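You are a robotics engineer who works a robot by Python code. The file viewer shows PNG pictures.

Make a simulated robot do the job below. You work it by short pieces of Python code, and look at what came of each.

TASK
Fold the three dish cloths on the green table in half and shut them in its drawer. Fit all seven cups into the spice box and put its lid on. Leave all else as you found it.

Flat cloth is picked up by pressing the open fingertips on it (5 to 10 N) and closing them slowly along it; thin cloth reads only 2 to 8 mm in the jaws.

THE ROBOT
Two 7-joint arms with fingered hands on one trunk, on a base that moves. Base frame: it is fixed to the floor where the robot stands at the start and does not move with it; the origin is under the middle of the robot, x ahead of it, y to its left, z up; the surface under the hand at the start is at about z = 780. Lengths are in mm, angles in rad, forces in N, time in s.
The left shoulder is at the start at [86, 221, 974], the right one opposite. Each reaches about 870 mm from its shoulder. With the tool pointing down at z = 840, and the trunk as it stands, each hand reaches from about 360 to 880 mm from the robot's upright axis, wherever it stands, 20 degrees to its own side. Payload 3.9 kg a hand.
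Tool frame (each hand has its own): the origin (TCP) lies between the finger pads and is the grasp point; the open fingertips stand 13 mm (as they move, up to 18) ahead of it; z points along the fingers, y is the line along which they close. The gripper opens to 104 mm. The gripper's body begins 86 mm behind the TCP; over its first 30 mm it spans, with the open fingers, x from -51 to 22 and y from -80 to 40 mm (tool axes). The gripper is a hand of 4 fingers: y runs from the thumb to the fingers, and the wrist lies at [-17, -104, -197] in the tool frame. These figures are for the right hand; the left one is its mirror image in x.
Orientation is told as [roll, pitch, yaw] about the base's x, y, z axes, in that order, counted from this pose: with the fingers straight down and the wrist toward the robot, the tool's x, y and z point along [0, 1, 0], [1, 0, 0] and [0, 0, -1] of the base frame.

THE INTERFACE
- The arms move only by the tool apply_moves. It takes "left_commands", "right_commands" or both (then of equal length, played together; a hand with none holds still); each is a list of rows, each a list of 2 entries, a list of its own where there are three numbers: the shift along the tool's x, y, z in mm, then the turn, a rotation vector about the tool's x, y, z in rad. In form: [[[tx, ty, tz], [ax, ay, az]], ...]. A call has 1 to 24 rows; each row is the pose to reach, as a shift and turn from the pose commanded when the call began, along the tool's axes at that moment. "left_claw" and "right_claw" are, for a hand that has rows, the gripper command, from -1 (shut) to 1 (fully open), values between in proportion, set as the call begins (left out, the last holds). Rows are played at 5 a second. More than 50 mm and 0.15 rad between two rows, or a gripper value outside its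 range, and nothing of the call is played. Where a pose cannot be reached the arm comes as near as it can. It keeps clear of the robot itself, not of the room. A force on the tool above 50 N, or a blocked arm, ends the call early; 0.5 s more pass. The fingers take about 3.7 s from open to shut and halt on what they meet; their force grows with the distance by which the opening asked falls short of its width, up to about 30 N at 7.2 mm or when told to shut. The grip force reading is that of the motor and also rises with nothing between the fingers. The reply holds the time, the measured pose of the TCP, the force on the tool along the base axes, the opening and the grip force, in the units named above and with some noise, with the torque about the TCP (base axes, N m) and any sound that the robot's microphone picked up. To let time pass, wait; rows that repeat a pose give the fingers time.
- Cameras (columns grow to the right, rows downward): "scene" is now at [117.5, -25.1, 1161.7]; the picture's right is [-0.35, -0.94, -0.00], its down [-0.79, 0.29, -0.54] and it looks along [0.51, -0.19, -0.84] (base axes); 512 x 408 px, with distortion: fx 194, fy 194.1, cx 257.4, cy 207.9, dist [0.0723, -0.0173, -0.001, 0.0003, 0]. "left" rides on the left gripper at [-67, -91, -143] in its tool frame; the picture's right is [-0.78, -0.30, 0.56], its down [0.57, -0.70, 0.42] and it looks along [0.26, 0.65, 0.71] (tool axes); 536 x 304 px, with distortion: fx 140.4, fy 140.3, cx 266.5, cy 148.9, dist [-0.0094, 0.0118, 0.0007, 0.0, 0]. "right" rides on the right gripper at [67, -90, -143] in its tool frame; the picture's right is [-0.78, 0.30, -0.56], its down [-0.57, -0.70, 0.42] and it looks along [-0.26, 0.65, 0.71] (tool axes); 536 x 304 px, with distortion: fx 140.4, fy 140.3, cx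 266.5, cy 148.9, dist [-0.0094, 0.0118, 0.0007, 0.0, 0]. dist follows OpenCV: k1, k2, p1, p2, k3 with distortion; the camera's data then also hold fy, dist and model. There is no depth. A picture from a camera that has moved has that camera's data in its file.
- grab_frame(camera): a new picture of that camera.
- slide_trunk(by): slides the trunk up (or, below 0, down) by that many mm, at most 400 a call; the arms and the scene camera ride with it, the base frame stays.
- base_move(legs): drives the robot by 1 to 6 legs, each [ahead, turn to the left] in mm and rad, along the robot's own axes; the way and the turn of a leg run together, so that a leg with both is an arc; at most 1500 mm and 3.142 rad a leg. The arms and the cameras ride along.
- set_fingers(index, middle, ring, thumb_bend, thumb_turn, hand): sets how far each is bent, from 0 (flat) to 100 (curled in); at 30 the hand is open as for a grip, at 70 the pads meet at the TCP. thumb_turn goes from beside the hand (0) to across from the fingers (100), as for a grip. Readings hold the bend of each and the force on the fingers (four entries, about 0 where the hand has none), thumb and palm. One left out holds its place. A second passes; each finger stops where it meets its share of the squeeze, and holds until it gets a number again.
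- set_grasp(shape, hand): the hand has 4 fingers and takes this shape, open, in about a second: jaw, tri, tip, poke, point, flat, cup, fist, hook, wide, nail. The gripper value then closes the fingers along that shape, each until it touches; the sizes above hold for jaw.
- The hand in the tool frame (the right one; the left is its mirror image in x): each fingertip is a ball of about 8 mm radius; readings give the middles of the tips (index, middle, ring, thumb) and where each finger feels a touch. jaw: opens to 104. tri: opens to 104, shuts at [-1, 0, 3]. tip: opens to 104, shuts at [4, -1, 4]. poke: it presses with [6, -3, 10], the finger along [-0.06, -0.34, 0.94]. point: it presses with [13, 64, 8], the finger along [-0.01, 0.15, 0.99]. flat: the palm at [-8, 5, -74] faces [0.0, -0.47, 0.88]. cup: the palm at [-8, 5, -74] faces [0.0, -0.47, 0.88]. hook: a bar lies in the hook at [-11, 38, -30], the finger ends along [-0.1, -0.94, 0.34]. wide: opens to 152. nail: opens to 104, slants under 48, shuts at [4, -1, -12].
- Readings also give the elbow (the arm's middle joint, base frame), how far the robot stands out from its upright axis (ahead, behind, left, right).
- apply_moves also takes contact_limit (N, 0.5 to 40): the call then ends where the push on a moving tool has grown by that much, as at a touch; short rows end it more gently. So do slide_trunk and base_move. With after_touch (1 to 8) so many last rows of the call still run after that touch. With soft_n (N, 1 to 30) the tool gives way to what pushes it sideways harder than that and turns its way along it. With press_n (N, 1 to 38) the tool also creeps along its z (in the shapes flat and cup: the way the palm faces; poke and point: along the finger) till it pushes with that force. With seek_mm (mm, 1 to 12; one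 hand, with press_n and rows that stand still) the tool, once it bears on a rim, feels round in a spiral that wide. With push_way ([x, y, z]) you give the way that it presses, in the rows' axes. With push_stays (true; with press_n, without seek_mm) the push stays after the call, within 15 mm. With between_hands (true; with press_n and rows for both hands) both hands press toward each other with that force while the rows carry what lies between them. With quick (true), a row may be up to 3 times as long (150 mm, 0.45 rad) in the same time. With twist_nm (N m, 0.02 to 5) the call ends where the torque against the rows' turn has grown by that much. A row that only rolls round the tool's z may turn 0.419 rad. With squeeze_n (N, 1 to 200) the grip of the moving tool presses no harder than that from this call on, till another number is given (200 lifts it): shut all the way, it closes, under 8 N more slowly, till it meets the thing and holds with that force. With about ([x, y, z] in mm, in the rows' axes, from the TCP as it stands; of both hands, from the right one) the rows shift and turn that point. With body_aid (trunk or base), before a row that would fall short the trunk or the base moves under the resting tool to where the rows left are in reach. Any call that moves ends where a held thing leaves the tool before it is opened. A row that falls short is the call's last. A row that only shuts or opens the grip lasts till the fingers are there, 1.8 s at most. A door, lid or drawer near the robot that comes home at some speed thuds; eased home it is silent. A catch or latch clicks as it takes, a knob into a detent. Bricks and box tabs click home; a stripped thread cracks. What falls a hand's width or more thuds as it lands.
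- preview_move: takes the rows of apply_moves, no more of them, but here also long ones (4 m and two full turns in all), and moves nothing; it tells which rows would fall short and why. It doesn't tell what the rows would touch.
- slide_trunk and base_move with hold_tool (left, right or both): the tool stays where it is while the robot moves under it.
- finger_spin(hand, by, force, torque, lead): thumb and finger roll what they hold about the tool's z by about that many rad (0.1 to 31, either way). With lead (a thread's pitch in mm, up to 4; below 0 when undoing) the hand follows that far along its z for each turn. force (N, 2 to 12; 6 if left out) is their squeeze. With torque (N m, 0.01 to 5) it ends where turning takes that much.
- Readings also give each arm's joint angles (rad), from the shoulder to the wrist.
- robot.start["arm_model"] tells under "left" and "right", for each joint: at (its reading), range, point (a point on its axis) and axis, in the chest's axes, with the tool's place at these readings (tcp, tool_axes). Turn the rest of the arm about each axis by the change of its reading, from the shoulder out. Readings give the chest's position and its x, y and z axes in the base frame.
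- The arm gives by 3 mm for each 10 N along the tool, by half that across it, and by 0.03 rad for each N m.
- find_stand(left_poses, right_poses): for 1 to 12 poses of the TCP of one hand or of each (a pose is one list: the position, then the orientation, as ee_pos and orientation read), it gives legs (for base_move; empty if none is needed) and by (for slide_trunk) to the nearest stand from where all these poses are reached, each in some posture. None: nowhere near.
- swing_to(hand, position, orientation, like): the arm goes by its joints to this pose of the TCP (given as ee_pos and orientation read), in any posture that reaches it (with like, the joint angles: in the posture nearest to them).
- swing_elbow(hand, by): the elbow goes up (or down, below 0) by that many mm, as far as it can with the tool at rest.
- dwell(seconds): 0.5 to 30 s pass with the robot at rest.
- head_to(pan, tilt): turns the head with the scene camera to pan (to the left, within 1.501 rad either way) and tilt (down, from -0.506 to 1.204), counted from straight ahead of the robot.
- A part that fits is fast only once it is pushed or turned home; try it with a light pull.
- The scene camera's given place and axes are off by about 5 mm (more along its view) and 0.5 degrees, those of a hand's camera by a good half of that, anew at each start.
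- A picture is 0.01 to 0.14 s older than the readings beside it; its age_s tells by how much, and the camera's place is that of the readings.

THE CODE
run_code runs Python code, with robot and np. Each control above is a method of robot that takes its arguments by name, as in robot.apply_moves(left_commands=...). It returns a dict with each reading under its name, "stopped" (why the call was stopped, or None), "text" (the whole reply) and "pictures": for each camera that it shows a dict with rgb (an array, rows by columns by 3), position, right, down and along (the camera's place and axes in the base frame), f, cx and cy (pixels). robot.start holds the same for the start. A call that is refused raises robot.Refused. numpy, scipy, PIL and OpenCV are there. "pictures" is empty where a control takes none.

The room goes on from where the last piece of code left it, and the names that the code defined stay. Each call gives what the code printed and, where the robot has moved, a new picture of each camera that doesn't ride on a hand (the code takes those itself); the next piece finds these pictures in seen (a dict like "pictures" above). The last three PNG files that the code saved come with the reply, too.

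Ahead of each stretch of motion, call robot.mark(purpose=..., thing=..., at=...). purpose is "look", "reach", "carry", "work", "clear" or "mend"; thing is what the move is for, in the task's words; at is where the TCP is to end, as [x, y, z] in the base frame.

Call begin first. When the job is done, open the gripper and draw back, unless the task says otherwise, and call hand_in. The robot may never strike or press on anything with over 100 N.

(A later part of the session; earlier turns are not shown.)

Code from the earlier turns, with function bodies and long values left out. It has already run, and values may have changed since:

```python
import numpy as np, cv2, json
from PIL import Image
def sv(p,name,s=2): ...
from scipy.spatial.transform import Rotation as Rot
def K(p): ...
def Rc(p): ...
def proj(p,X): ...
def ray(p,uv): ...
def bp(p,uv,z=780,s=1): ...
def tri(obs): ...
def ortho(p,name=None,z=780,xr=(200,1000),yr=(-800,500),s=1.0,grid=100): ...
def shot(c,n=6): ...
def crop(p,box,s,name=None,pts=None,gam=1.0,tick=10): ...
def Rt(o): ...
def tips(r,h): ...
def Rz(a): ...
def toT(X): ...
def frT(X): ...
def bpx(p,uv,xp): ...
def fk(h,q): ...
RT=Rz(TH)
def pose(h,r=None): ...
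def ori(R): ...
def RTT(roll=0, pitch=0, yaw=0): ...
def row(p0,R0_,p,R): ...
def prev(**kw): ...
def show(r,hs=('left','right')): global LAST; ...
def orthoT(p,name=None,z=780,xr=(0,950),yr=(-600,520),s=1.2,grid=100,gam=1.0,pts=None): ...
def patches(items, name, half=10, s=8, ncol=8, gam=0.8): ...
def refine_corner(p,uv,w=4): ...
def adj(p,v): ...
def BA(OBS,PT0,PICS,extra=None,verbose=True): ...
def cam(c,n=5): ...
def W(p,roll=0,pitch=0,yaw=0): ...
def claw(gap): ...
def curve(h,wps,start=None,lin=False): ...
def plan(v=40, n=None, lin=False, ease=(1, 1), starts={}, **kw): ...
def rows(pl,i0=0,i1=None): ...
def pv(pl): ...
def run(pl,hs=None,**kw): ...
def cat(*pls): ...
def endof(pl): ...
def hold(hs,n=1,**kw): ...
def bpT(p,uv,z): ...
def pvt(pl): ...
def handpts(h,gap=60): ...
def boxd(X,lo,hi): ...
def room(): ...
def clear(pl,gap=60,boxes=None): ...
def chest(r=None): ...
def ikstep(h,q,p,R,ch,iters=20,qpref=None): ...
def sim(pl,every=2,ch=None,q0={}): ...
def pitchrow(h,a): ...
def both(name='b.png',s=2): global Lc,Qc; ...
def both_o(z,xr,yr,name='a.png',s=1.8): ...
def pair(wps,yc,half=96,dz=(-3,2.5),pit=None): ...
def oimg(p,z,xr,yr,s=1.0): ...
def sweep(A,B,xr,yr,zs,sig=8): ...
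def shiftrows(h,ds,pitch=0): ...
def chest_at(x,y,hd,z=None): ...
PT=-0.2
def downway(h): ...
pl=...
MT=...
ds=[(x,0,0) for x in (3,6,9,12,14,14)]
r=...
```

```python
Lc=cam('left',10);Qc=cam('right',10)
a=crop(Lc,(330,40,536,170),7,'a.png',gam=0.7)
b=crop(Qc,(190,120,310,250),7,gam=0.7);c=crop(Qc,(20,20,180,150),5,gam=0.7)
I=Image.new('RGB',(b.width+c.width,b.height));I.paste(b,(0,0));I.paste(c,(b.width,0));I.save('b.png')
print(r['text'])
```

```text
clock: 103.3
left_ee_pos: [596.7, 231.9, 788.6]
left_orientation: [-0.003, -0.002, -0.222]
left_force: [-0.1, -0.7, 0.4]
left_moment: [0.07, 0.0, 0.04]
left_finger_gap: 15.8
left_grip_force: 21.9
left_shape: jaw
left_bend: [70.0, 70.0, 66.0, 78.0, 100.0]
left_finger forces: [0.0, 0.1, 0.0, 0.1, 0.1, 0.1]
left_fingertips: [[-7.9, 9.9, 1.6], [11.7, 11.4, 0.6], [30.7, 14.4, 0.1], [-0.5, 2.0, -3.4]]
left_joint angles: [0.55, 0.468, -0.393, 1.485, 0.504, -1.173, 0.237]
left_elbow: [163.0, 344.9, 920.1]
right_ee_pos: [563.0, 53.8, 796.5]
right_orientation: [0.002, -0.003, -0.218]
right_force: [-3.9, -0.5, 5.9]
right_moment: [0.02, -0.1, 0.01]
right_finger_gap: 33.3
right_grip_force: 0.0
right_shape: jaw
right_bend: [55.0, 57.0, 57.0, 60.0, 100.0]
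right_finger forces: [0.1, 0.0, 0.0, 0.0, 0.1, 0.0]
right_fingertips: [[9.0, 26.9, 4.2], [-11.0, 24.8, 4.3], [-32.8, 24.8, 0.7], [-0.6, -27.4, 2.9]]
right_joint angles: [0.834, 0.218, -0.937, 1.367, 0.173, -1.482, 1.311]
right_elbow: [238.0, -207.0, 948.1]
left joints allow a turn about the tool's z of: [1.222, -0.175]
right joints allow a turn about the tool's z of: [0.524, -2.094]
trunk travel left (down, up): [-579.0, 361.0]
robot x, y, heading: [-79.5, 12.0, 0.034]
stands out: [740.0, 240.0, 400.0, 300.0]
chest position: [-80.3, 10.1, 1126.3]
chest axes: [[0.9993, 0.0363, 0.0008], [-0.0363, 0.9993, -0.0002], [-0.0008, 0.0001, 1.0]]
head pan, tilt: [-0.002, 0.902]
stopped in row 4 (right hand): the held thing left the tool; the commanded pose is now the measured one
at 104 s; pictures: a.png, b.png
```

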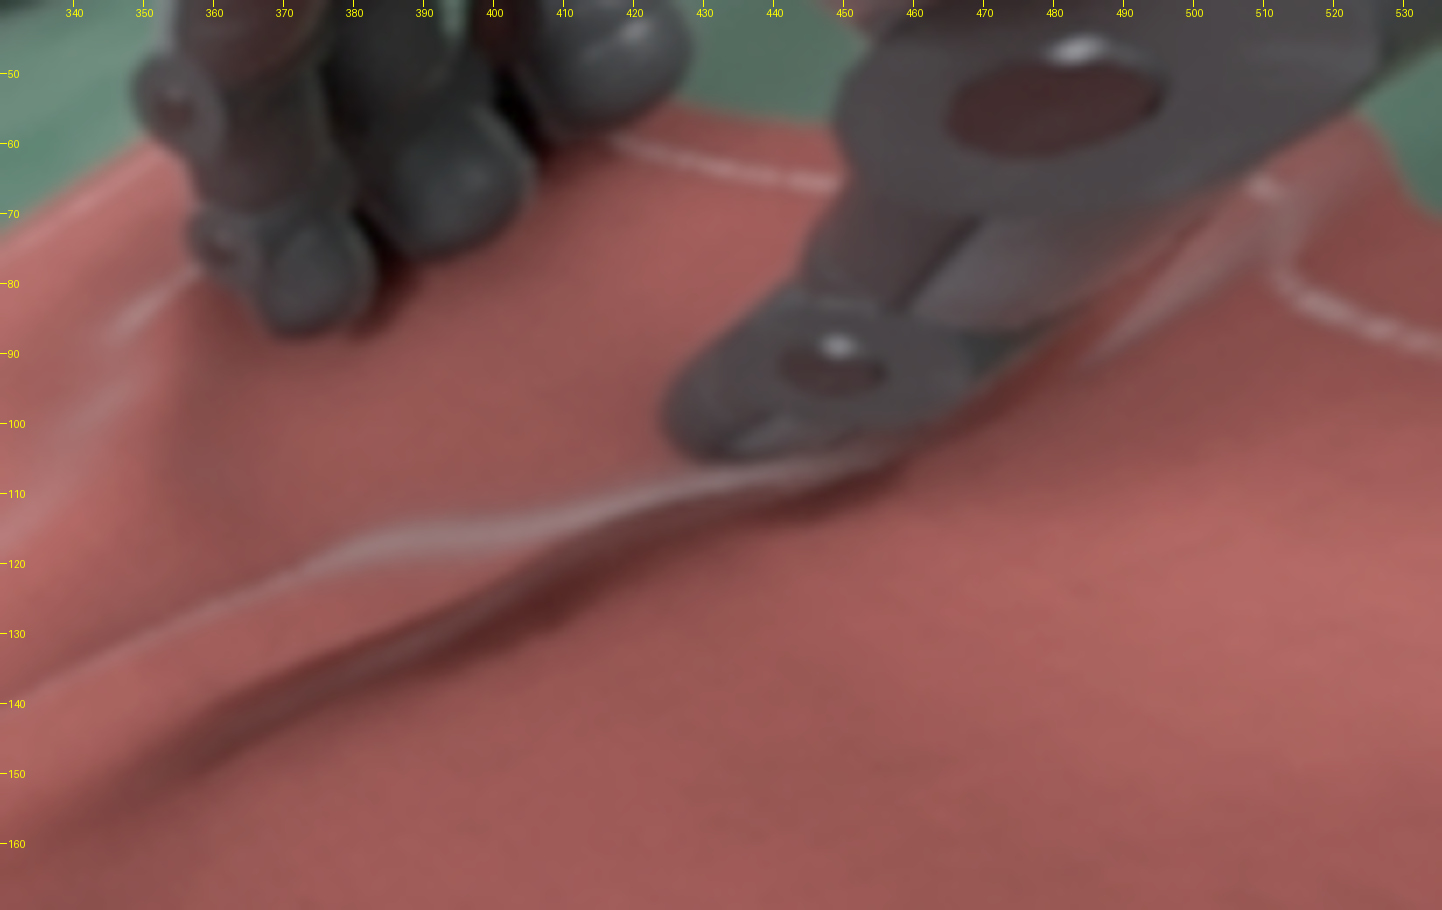

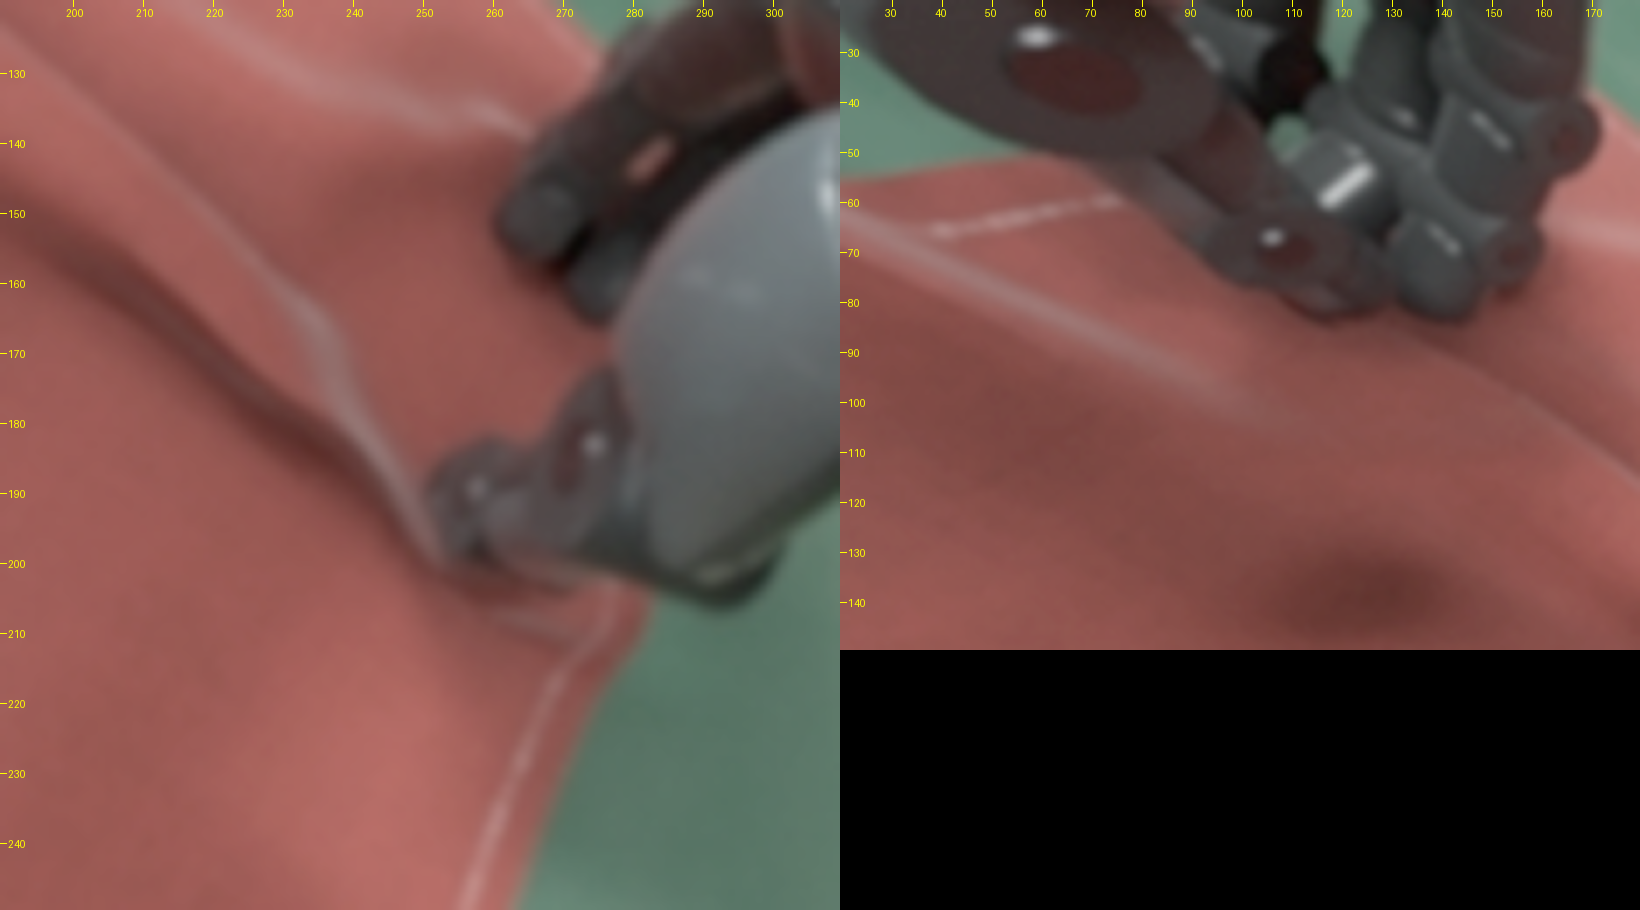

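```python
robot.mark(purpose='mend',thing='red dish cloth (right pinch)',at=frT([533,176,796]).tolist())
pl=plan(left=[W((530,360,806),0,0,0)],right=[W((533,176,835),0,-0.005,0)],n=5)
r=run(pl,left_claw=-1,right_claw=claw(62))
print(r['left_fingertips'])
both('a.png'); both_o(783,(350,750),(60,460),'b.png')
```

```text
t 105.3 stopped: stopped in row 4 (left hand): the held thing left the tool; the commanded pose is now the measured one | base [-79.4, 12.0, 0.033] chest z 1126.7
  left T [531.1 359.9 801.4] o [-0.005, -0.0, 0.003] F [-0.1 -0.1  0.2] gap 0.0 g 10.1 ff [0.0, 0.0, 0.0, 0.0, 0.0, 0.1] elbT [ 84.5 374.3 923.9] q [0.56, 0.476, -0.38, 1.504, 0.517, -1.204, 0.239]
  right T [535.7 175.6 822. ] o [0.002, -0.002, -0.004] F [-0.2 -0.2 -0.2] gap 62.3 g 0.0 ff [0.0, 0.1, 0.0, 0.0, 0.1, 0.1] elbT [ 281.5 -150.1  951.8] q [0.848, 0.225, -0.902, 1.419, 0.183, -1.55, 1.295]
   {"left joints allow a turn about the tool's z of": [1.396, -0.175], "right joints allow a turn about the tool's z of": [0.524, -2.269], 'stopped in row 4 (left hand)': 'the held thing left the tool; the commanded pose is now the measured one'}
[[-7.2, 5.8, 4.0], [11.4, 3.4, 3.9], [30.3, 1.7, 0.4], [0.7, -4.1, 2.2]]
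at 105 s; pictures: scene, a.png, b.png
```

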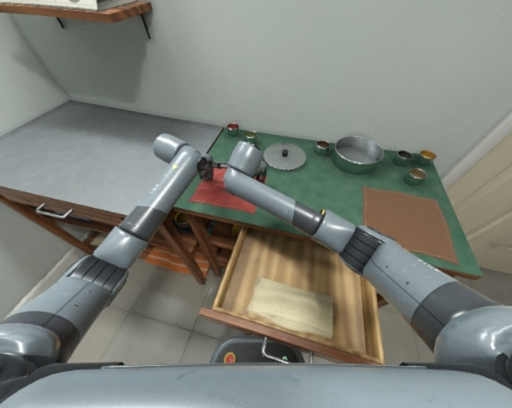

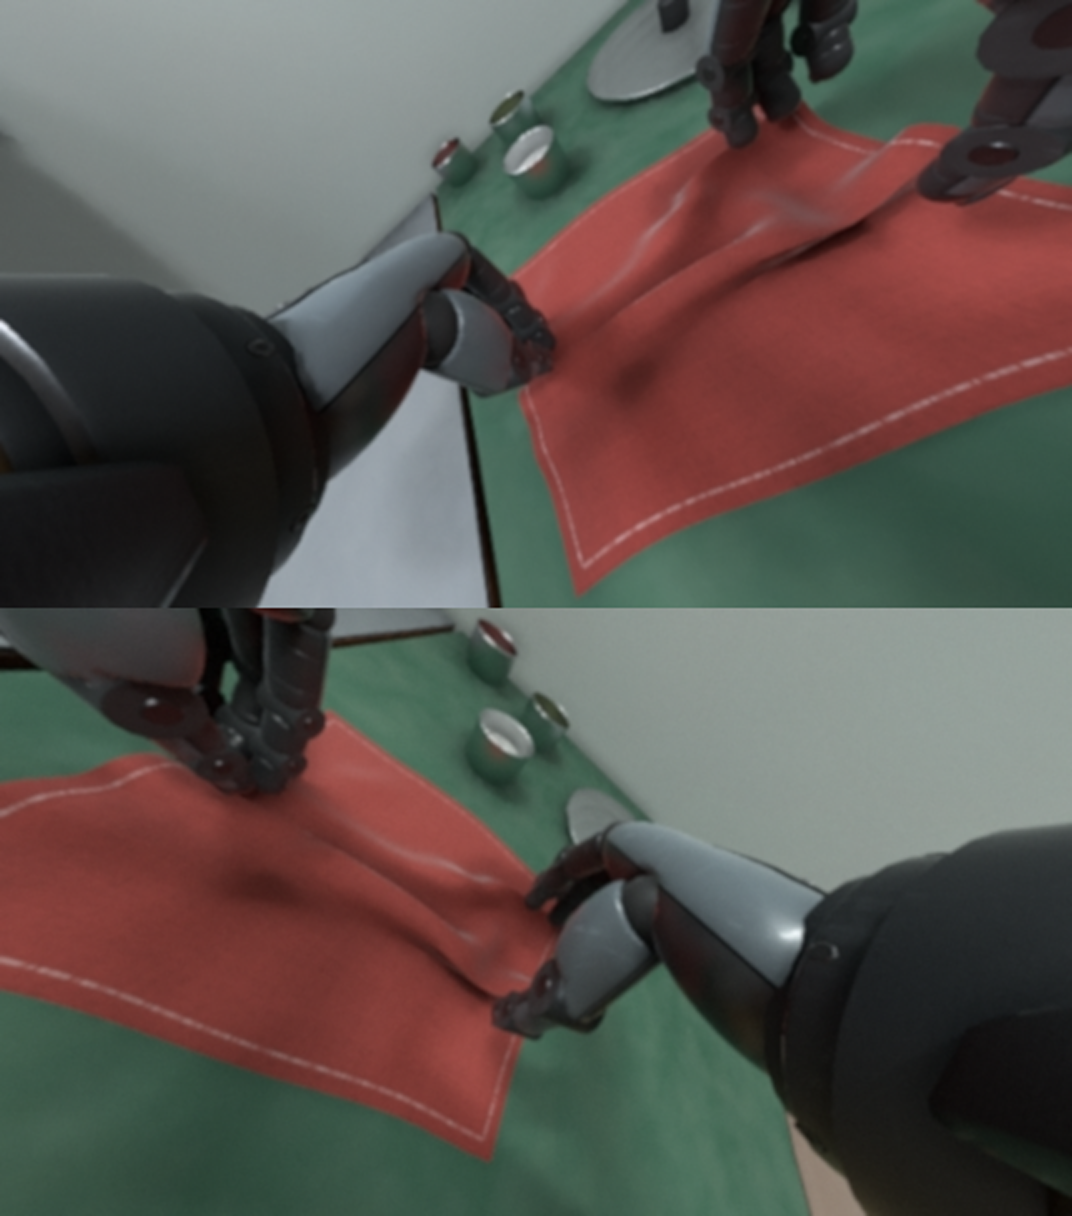

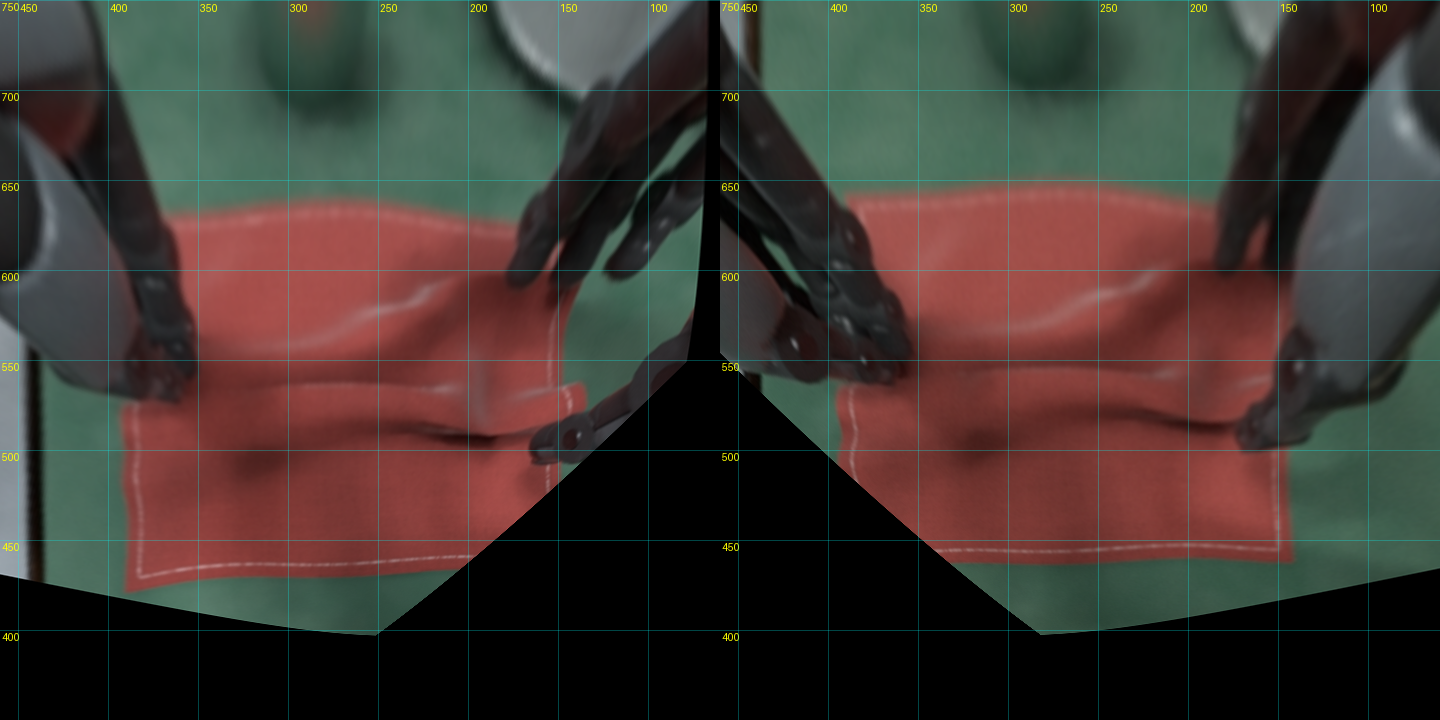

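```python
robot.mark(purpose='mend',thing='red dish cloth (grip the pleat)',at=frT([518,176,797]).tolist())
pl=plan(left=[W((526,358,826),0,0,0),W((512,356,832),0,-0.003,0)],right=[W((528,176,832),0,-0.005,0),W((518,176,836),0,-0.008,0)],n=8)
r=run(pl,left_claw=claw(66),right_claw=claw(66))
both('a.png'); both_o(783,(350,750),(60,460),'b.png')
Lc=cam('left',10);Qc=cam('right',10)
xr=(420,640);yr=(130,400)
best=[]
for dx in range(-14,3,2):
    B=dict(Qc);B['position']=Qc['position']+frT([dx,0,0])
    Zm,C=sweep(Lc,B,xr,yr,np.arange(770,830,4.)); best.append((C.mean(),dx))
print(max(best))
```

```text
t 107.4 stopped: None | base [-79.4, 12.0, 0.034] chest z 1126.7
  left T [511.9 356.2 831.8] o [-0.005, -0.0, 0.003] F [ 0.2 -0.3  0.2] gap 65.3 g 0.0 ff [0.0, 0.0, 0.0, 0.0, 0.0, 0.1] elbT [ 73.5 382.  922. ] q [0.529, 0.506, -0.349, 1.641, 0.524, -1.3, 0.265]
  right T [518.  176.  836.4] o [0.002, -0.002, -0.004] F [-0.1 -0.3 -0.2] gap 65.0 g 0.1 ff [0.0, 0.1, 0.0, 0.1, 0.0, 0.0] elbT [ 279.7 -151.4  949. ] q [0.833, 0.227, -0.895, 1.499, 0.171, -1.618, 1.3]
   {"left joints allow a turn about the tool's z of": [1.571, -0.175], "right joints allow a turn about the tool's z of": [0.524, -2.443]}
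(np.float32(0.70065105), -8)
at 107 s; pictures: scene, a.png, b.png
```

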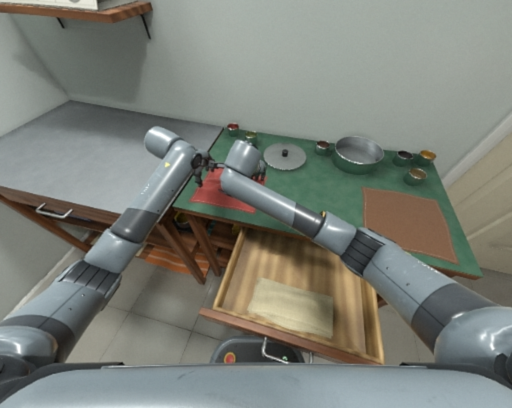

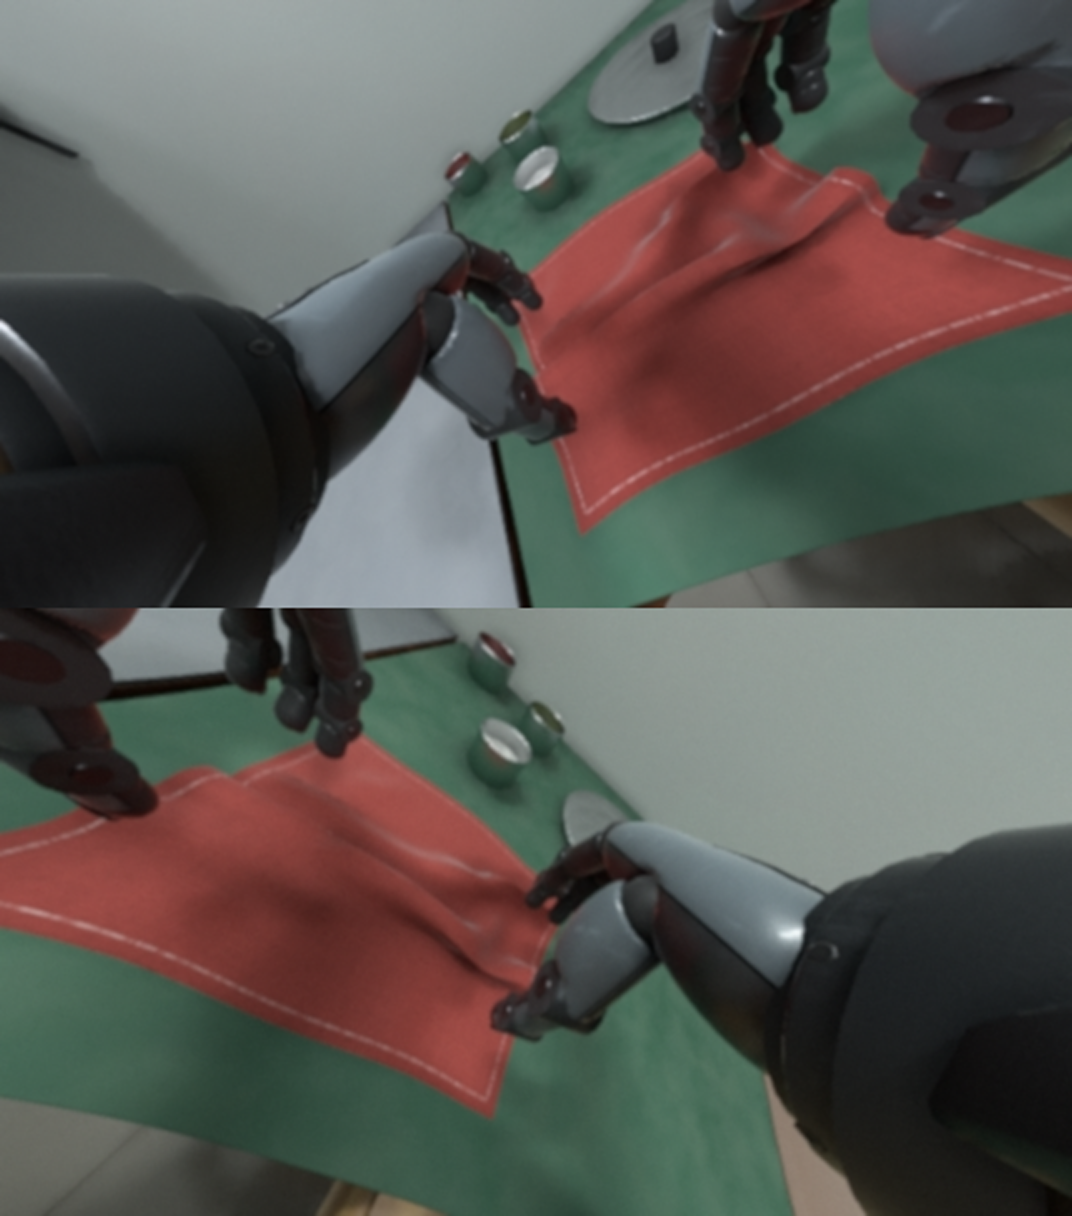

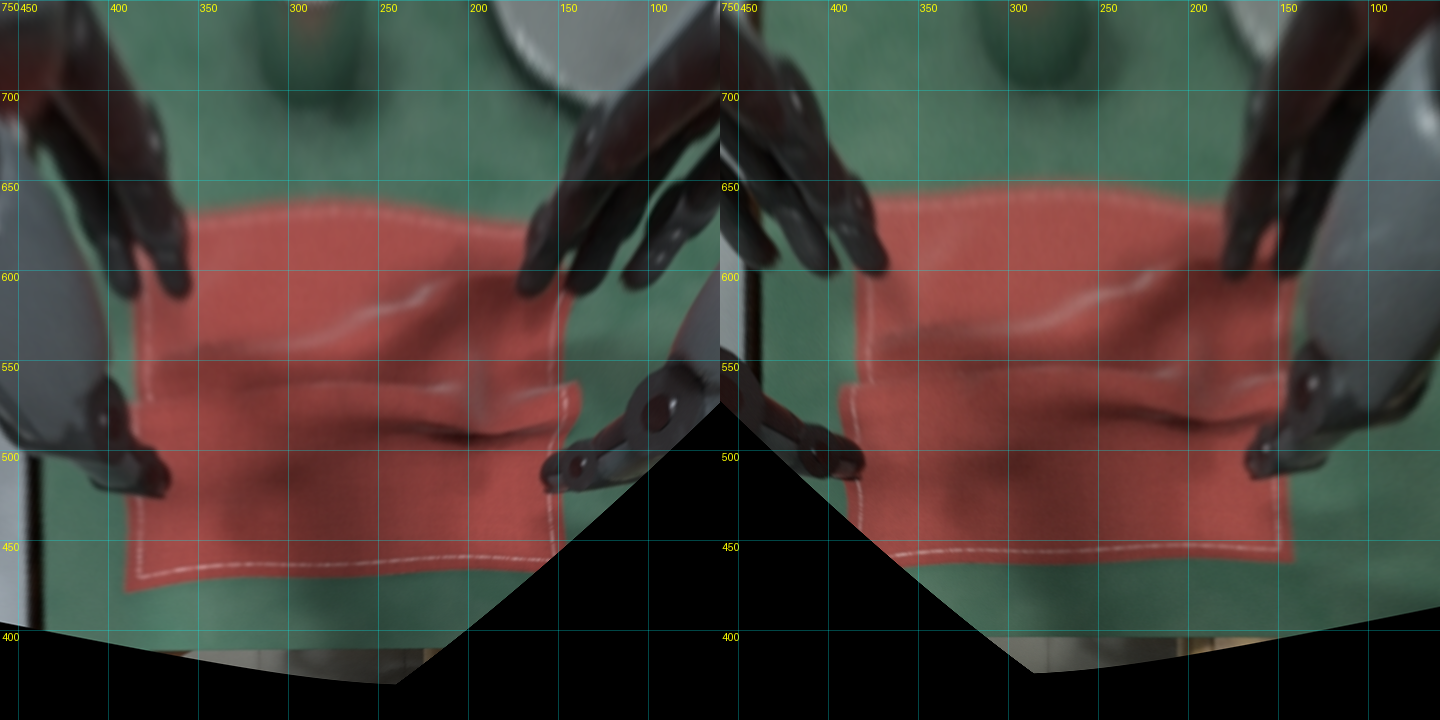

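```python
robot.mark(purpose='mend',thing='red dish cloth (draw it flat again)',at=frT([475,178,804]).tolist())
pl=plan(left=[W((513,357,826),0,-0.17,0),W((513,357,801),0,PT,0)],right=[W((526,178,830),0,-0.17,0),W((529,178,806),0,PT,0)],n=7)
r=run(pl,left_claw=claw(98),right_claw=claw(98))
r=hold(['left','right'],6,press_n=6,push_way=downway('right'))
if min(r['left_force'][2],r['right_force'][2])>4:
    s=np.array([.05,.16,.3,.45,.6,.75,.87,.96,1])
    r=show(robot.apply_moves(left_commands=shiftrows('left',[(-49*u,0,0) for u in s]),right_commands=shiftrows('right',[(-58*u,0,0) for u in s]),press_n=6,push_way=downway('right')))
both('a.png'); both_o(783,(330,730),(60,460),'b.png')
```

```text
t 109.2 stopped: None | base [-79.4, 12.0, 0.034] chest z 1126.7
  left T [512.5 357.3 801.3] o [0.003, -0.2, -0.005] F [ 0.  -0.1  0.3] gap 93.2 g 0.1 ff [0.1, 0.0, 0.0, 0.0, 0.0, 0.0] elbT [ 30.3 374.3 894.9] q [0.361, 0.487, -0.346, 1.698, 0.398, -1.016, 0.253]
  right T [528.8 178.2 805.6] o [-0.007, -0.204, 0.005] F [-0.4 -0.3  0.5] gap 93.1 g 0.1 ff [0.0, 0.0, 0.0, 0.0, 0.1, 0.0] elbT [ 270.1 -162.8  936.1] q [0.782, 0.248, -1.028, 1.461, -0.049, -1.484, 1.419]
   {"left joints allow a turn about the tool's z of": [2.094, -0.175], "right joints allow a turn about the tool's z of": [0.524, -2.618]}
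t 110.9 stopped: None | base [-79.4, 12.0, 0.033] chest z 1126.5
  left T [512.4 357.3 799.3] o [0.007, -0.195, -0.007] F [-0.4  0.8  4.7] gap 91.4 g 0.0 ff [0.0, 0.1, 0.0, 0.0, 0.1, 0.0] elbT [ 31.5 373.4 895. ] q [0.365, 0.485, -0.349, 1.689, 0.4, -1.014, 0.25]
  right T [528.6 177.9 804.2] o [-0.005, -0.199, 0.005] F [ 1.  -1.   5.8] gap 92.2 g 0.0 ff [0.1, 0.1, 0.1, 0.0, 0.0, 0.1] elbT [ 270.  -161.9  935. ] q [0.78, 0.246, -1.026, 1.456, -0.045, -1.477, 1.417]
   {"left joints allow a turn about the tool's z of": [2.094, -0.175], "right joints allow a turn about the tool's z of": [0.524, -2.618]}
t 113.3 stopped: None | base [-79.4, 12.0, 0.034] chest z 1126.8
  left T [465.3 356.  800.2] o [0.005, -0.202, -0.005] F [ 3.9 -1.2  6.2] gap 86.9 g 0.0 ff [0.1, 0.0, 0.0, 0.1, 0.0, 0.1] elbT [-14.6 378.1 883.9] q [0.215, 0.525, -0.318, 1.876, 0.382, -1.042, 0.265]
  right T [472.8 178.  804.2] o [0.002, -0.206, 0.003] F [ 3.9 -0.2  6.8] gap 85.5 g 0.1 ff [0.1, 0.1, 0.1, 0.0, 0.0, 0.1] elbT [ 250.5 -171.4  915.9] q [0.689, 0.241, -1.068, 1.613, -0.133, -1.593, 1.452]
   {"left joints allow a turn about the tool's z of": [3.491, -0.175], "right joints allow a turn about the tool's z of": [0.524, -4.363]}
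at 114 s; pictures: scene, a.png, b.png
```

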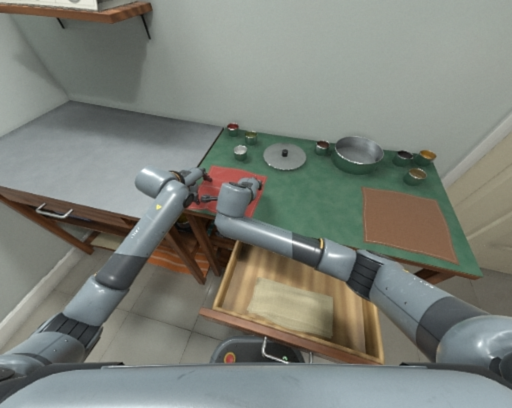

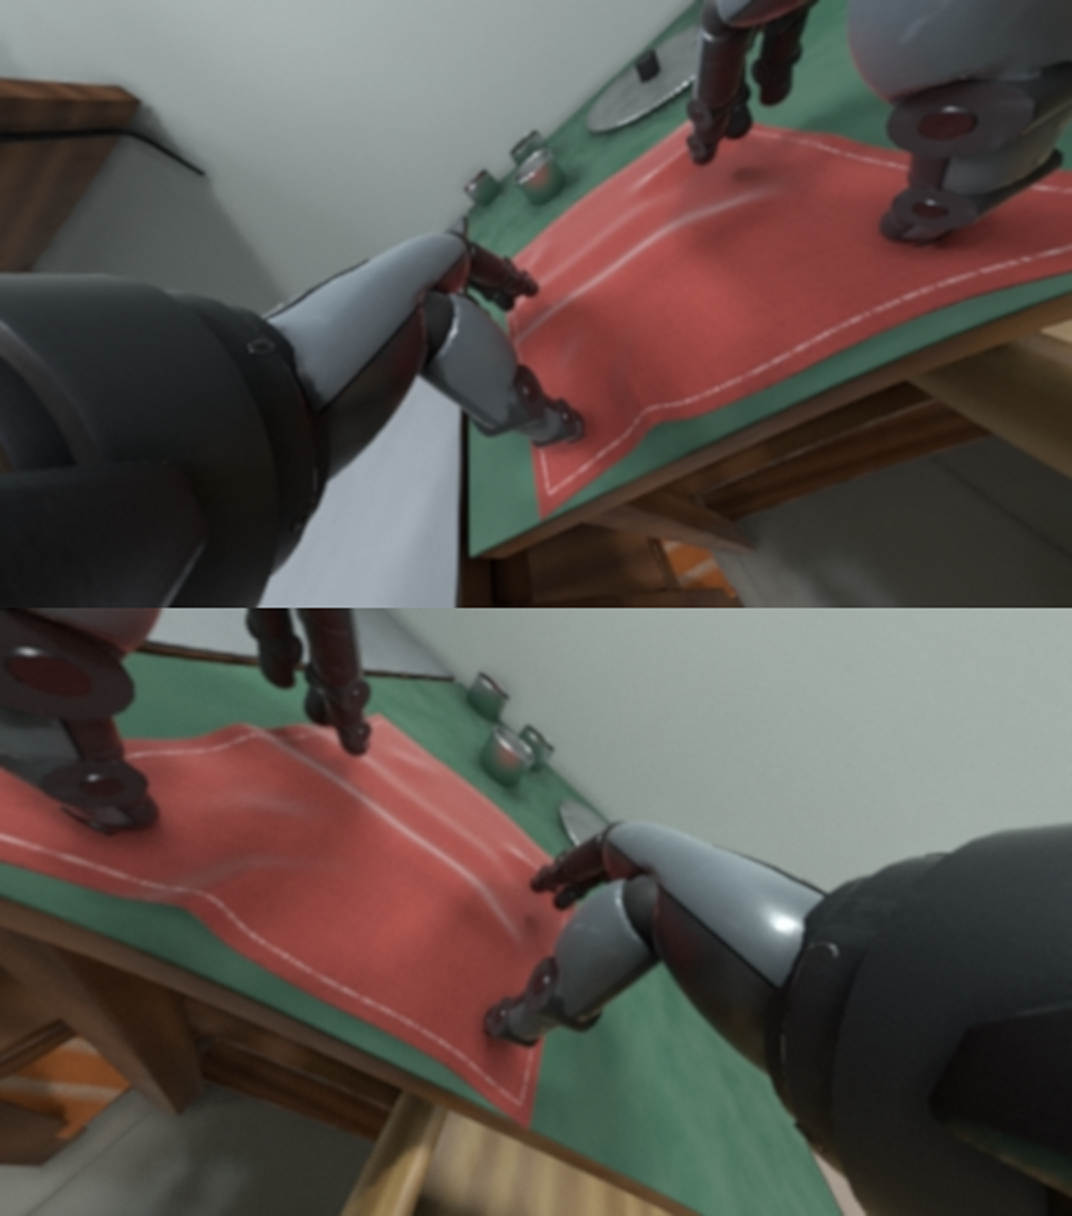

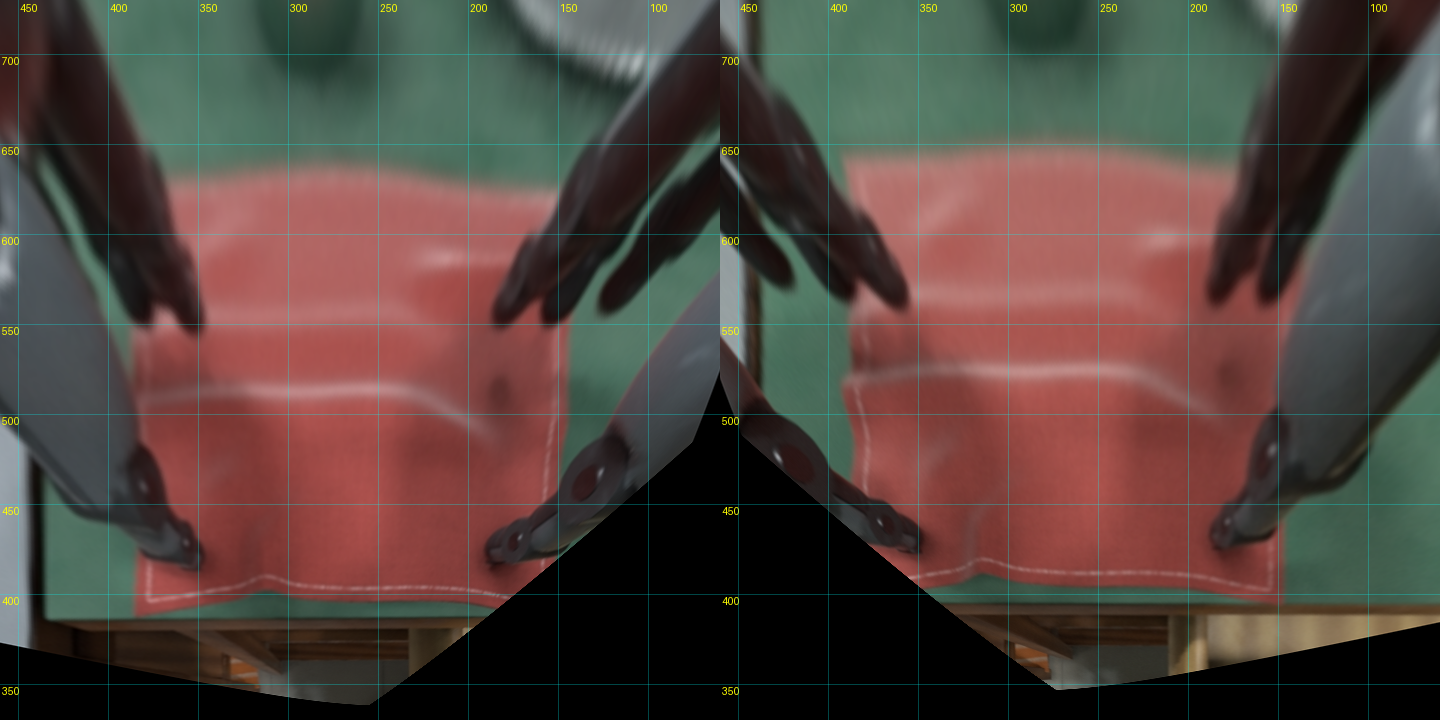

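```python
robot.mark(purpose='reach',thing='red dish cloth',at=frT([526,178,796]).tolist())
pl=plan(left=[W((470,357,822),0,-0.17,0),W((510,357,826),0,-0.04,0),W((518,357,797),0,0.003,0)],right=[W((478,178,826),0,-0.17,0),W((518,176,830),0,-0.04,0),W((526,176,802),0,-0.004,0)],v=17)
r=run(pl,left_claw=claw(62),right_claw=claw(62))
r=hold(['left','right'],7,press_n=7)
print(MT(r),r['left_fingertips'],r['right_fingertips'])
both('a.png'); both_o(783,(330,730),(60,460),'b.png')
```

```text
t 116.0 stopped: None | base [-79.4, 12.0, 0.034] chest z 1126.7
  left T [516.9 358.1 792.7] o [0.002, -0.002, -0.002] F [ 0.  -0.5  0.2] gap 62.5 g 0.0 ff [0.0, 0.0, 0.1, 0.1, 0.0, 0.0] elbT [ 69.6 377.  916. ] q [0.508, 0.489, -0.386, 1.562, 0.499, -1.199, 0.246]
  right T [524.6 176.  799.1] o [-0.004, -0.007, 0.002] F [-0.6 -0.4  0.7] gap 61.9 g 0.1 ff [0.0, 0.0, 0.0, 0.0, 0.1, 0.0] elbT [ 278.  -155.9  945.9] q [0.824, 0.241, -0.962, 1.429, 0.175, -1.522, 1.342]
   {"left joints allow a turn about the tool's z of": [1.396, -0.175], "right joints allow a turn about the tool's z of": [0.524, -2.269]}
t 117.9 stopped: None | base [-79.4, 12.0, 0.034] chest z 1126.8
  left T [517.1 358.4 790.8] o [0.004, -0.009, 0.0] F [0.7 0.5 6.1] gap 59.9 g 0.0 ff [0.1, 0.0, 0.0, 0.0, 0.1, 0.0] elbT [ 68.8 375.9 915.2] q [0.506, 0.487, -0.387, 1.553, 0.494, -1.185, 0.244]
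  right T [524.  175.8 795.9] o [-0.003, -0.013, 0.002] F [ 0.3 -0.8  6.6] gap 61.9 g 0.0 ff [0.2, 0.0, 0.0, 0.0, 0.0, 0.1] elbT [ 277.6 -155.   945. ] q [0.82, 0.237, -0.967, 1.419, 0.166, -1.511, 1.346]
   {"left joints allow a turn about the tool's z of": [1.396, -0.175], "right joints allow a turn about the tool's z of": [0.524, -2.269]}
{'left': [0.14, -0.2, 0.05], 'right': [0.04, -0.14, 0.03]} [[-9.6, 38.3, 4.3], [10.6, 38.3, 3.7], [32.7, 38.8, 0.7], [-0.6, -40.3, 2.1]] [[9.9, 38.9, 3.2], [-10.7, 38.7, 4.2], [-32.8, 38.6, 0.9], [0.8, -40.3, 2.4]]
at 118 s; pictures: scene, a.png, b.png
```

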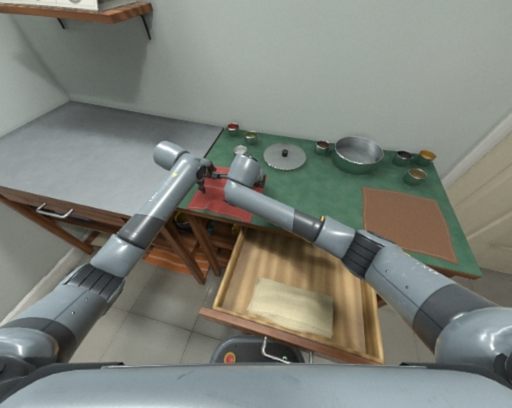

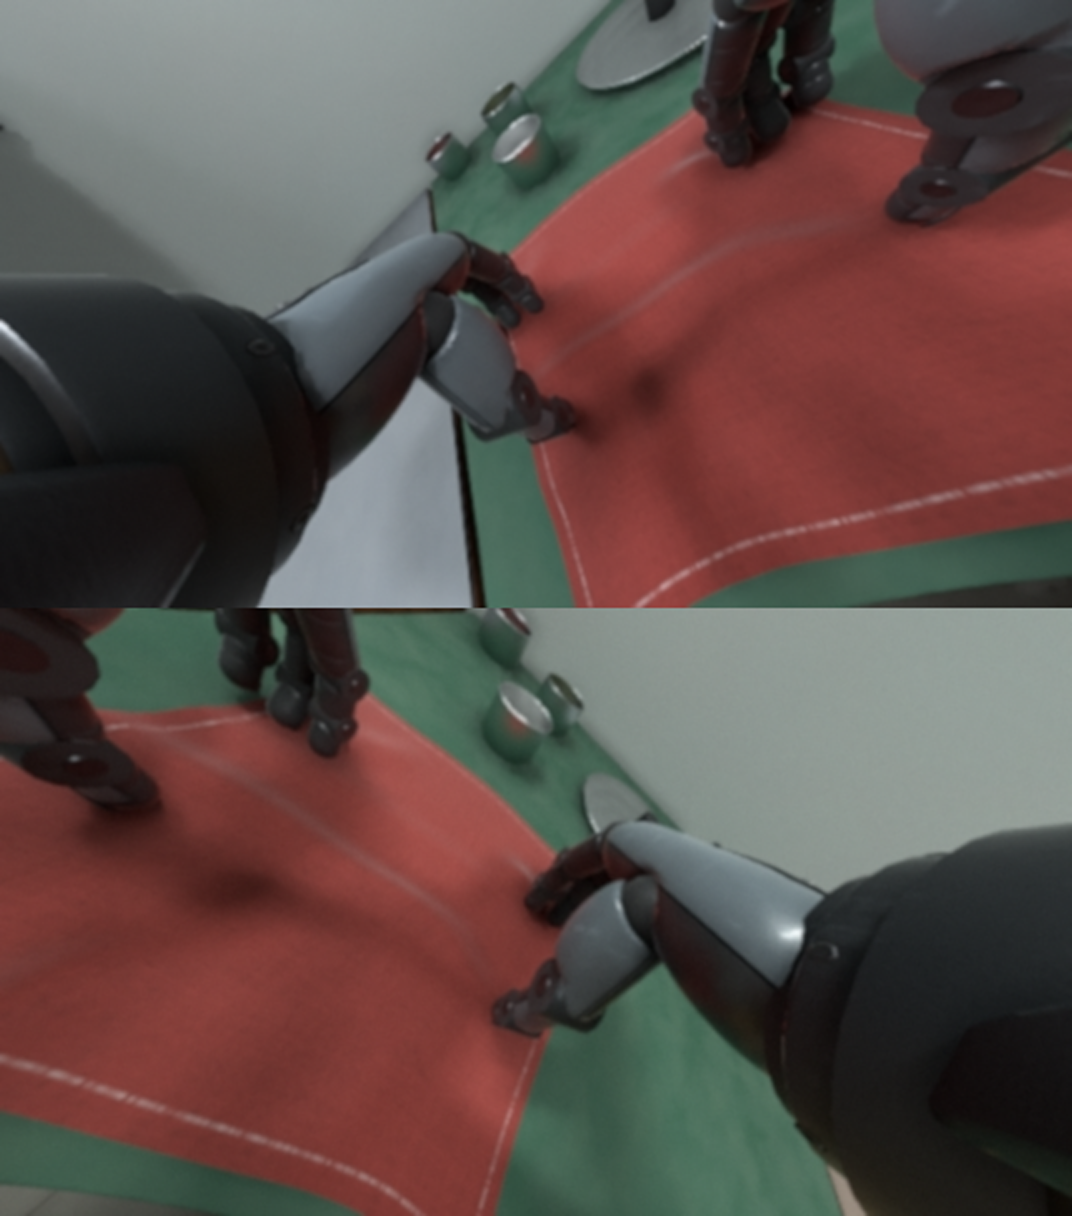

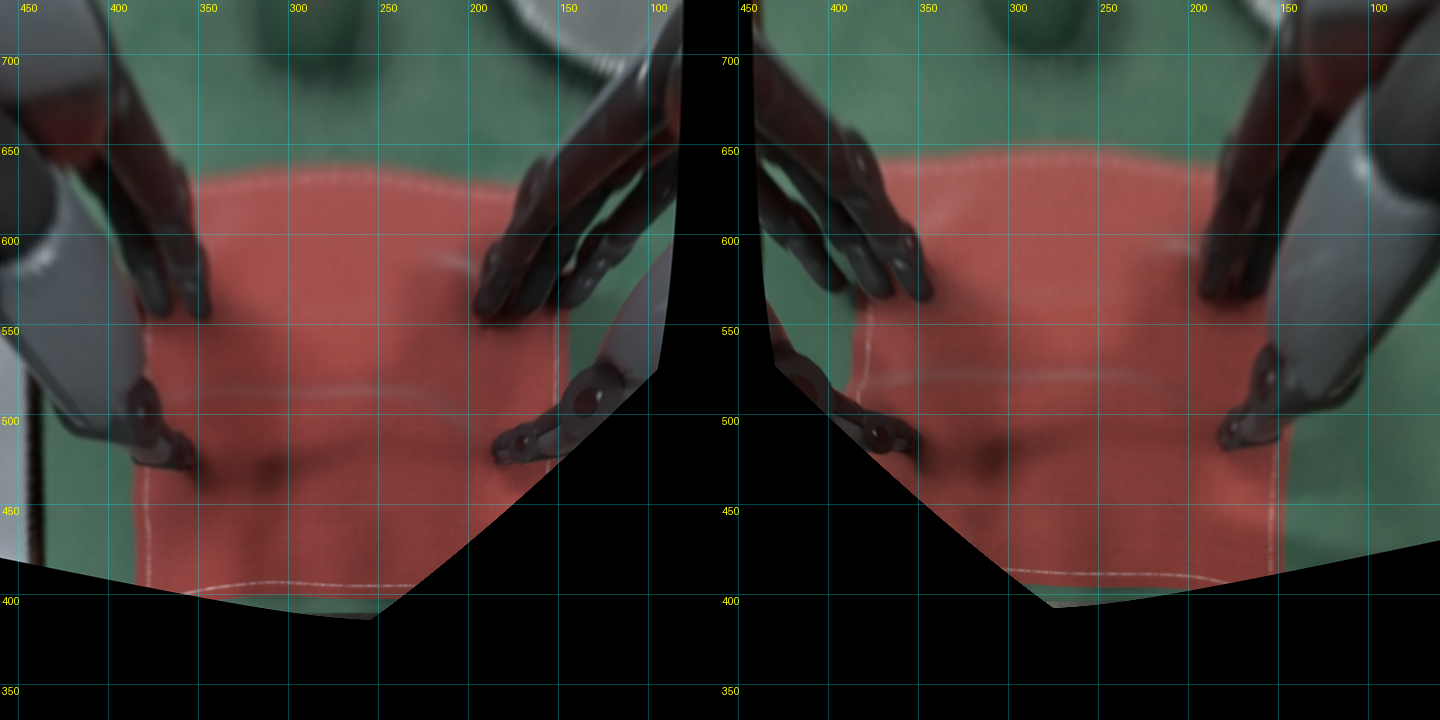

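```python
robot.mark(purpose='work',thing='red dish cloth',at=frT([524,176,795]).tolist())
def tiltrow(h,roll,pitch,d=(0,0,0)):
    p0,r0=pose(h); return row(p0,r0,p0+frT(np.array(d,float)),RT@Rot.from_euler('xy',[roll,pitch]).as_matrix()@RT.T@r0)
dzs=[0]*7+[-.5,-1,-1.5,-2,-2,-2,-2]
r=show(robot.apply_moves(left_commands=[tiltrow('left',0.02,-0.008,(0,0,z)) for z in dzs],right_commands=[tiltrow('right',0,-0.004,(0,0,z)) for z in dzs],press_n=7,left_claw=-1,right_claw=-1))
print(MT(r),r['left_fingertips'],r['right_fingertips'])
both('a.png'); both_o(783,(330,730),(60,460),'b.png')
```

```text
t 121.4 stopped: None | base [-79.4, 12.0, 0.034] chest z 1126.8
  left T [515.1 357.5 788.6] o [0.021, -0.011, 0.0] F [-1.4 -0.   5.1] gap 8.8 g 29.8 ff [0.0, 0.0, 0.1, 0.1, 0.0, 0.1] elbT [ 66.7 375.4 913.9] q [0.499, 0.485, -0.398, 1.56, 0.473, -1.183, 0.251]
  right T [524.5 176.2 796.9] o [0.0, -0.021, 0.002] F [ 2.6 -0.   9.3] gap 10.1 g 29.7 ff [0.1, 0.0, 0.0, 0.1, 0.0, 0.0] elbT [ 276.7 -156.1  945. ] q [0.819, 0.237, -0.967, 1.421, 0.157, -1.506, 1.347]
   {"left joints allow a turn about the tool's z of": [1.396, -0.175], "right joints allow a turn about the tool's z of": [0.524, -2.269]}
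{'left': [-0.03, 0.02, 0.0], 'right': [0.0, -0.15, 0.06]} [[-7.0, 4.0, 0.9], [11.8, 0.2, 1.8], [29.9, 3.1, 0.4], [-1.2, -10.2, -1.1]] [[7.4, 15.7, 3.4], [-10.8, 13.4, 4.9], [-30.6, 8.1, 0.0], [2.2, 1.5, -2.2]]
at 122 s; pictures: scene, a.png, b.png
```

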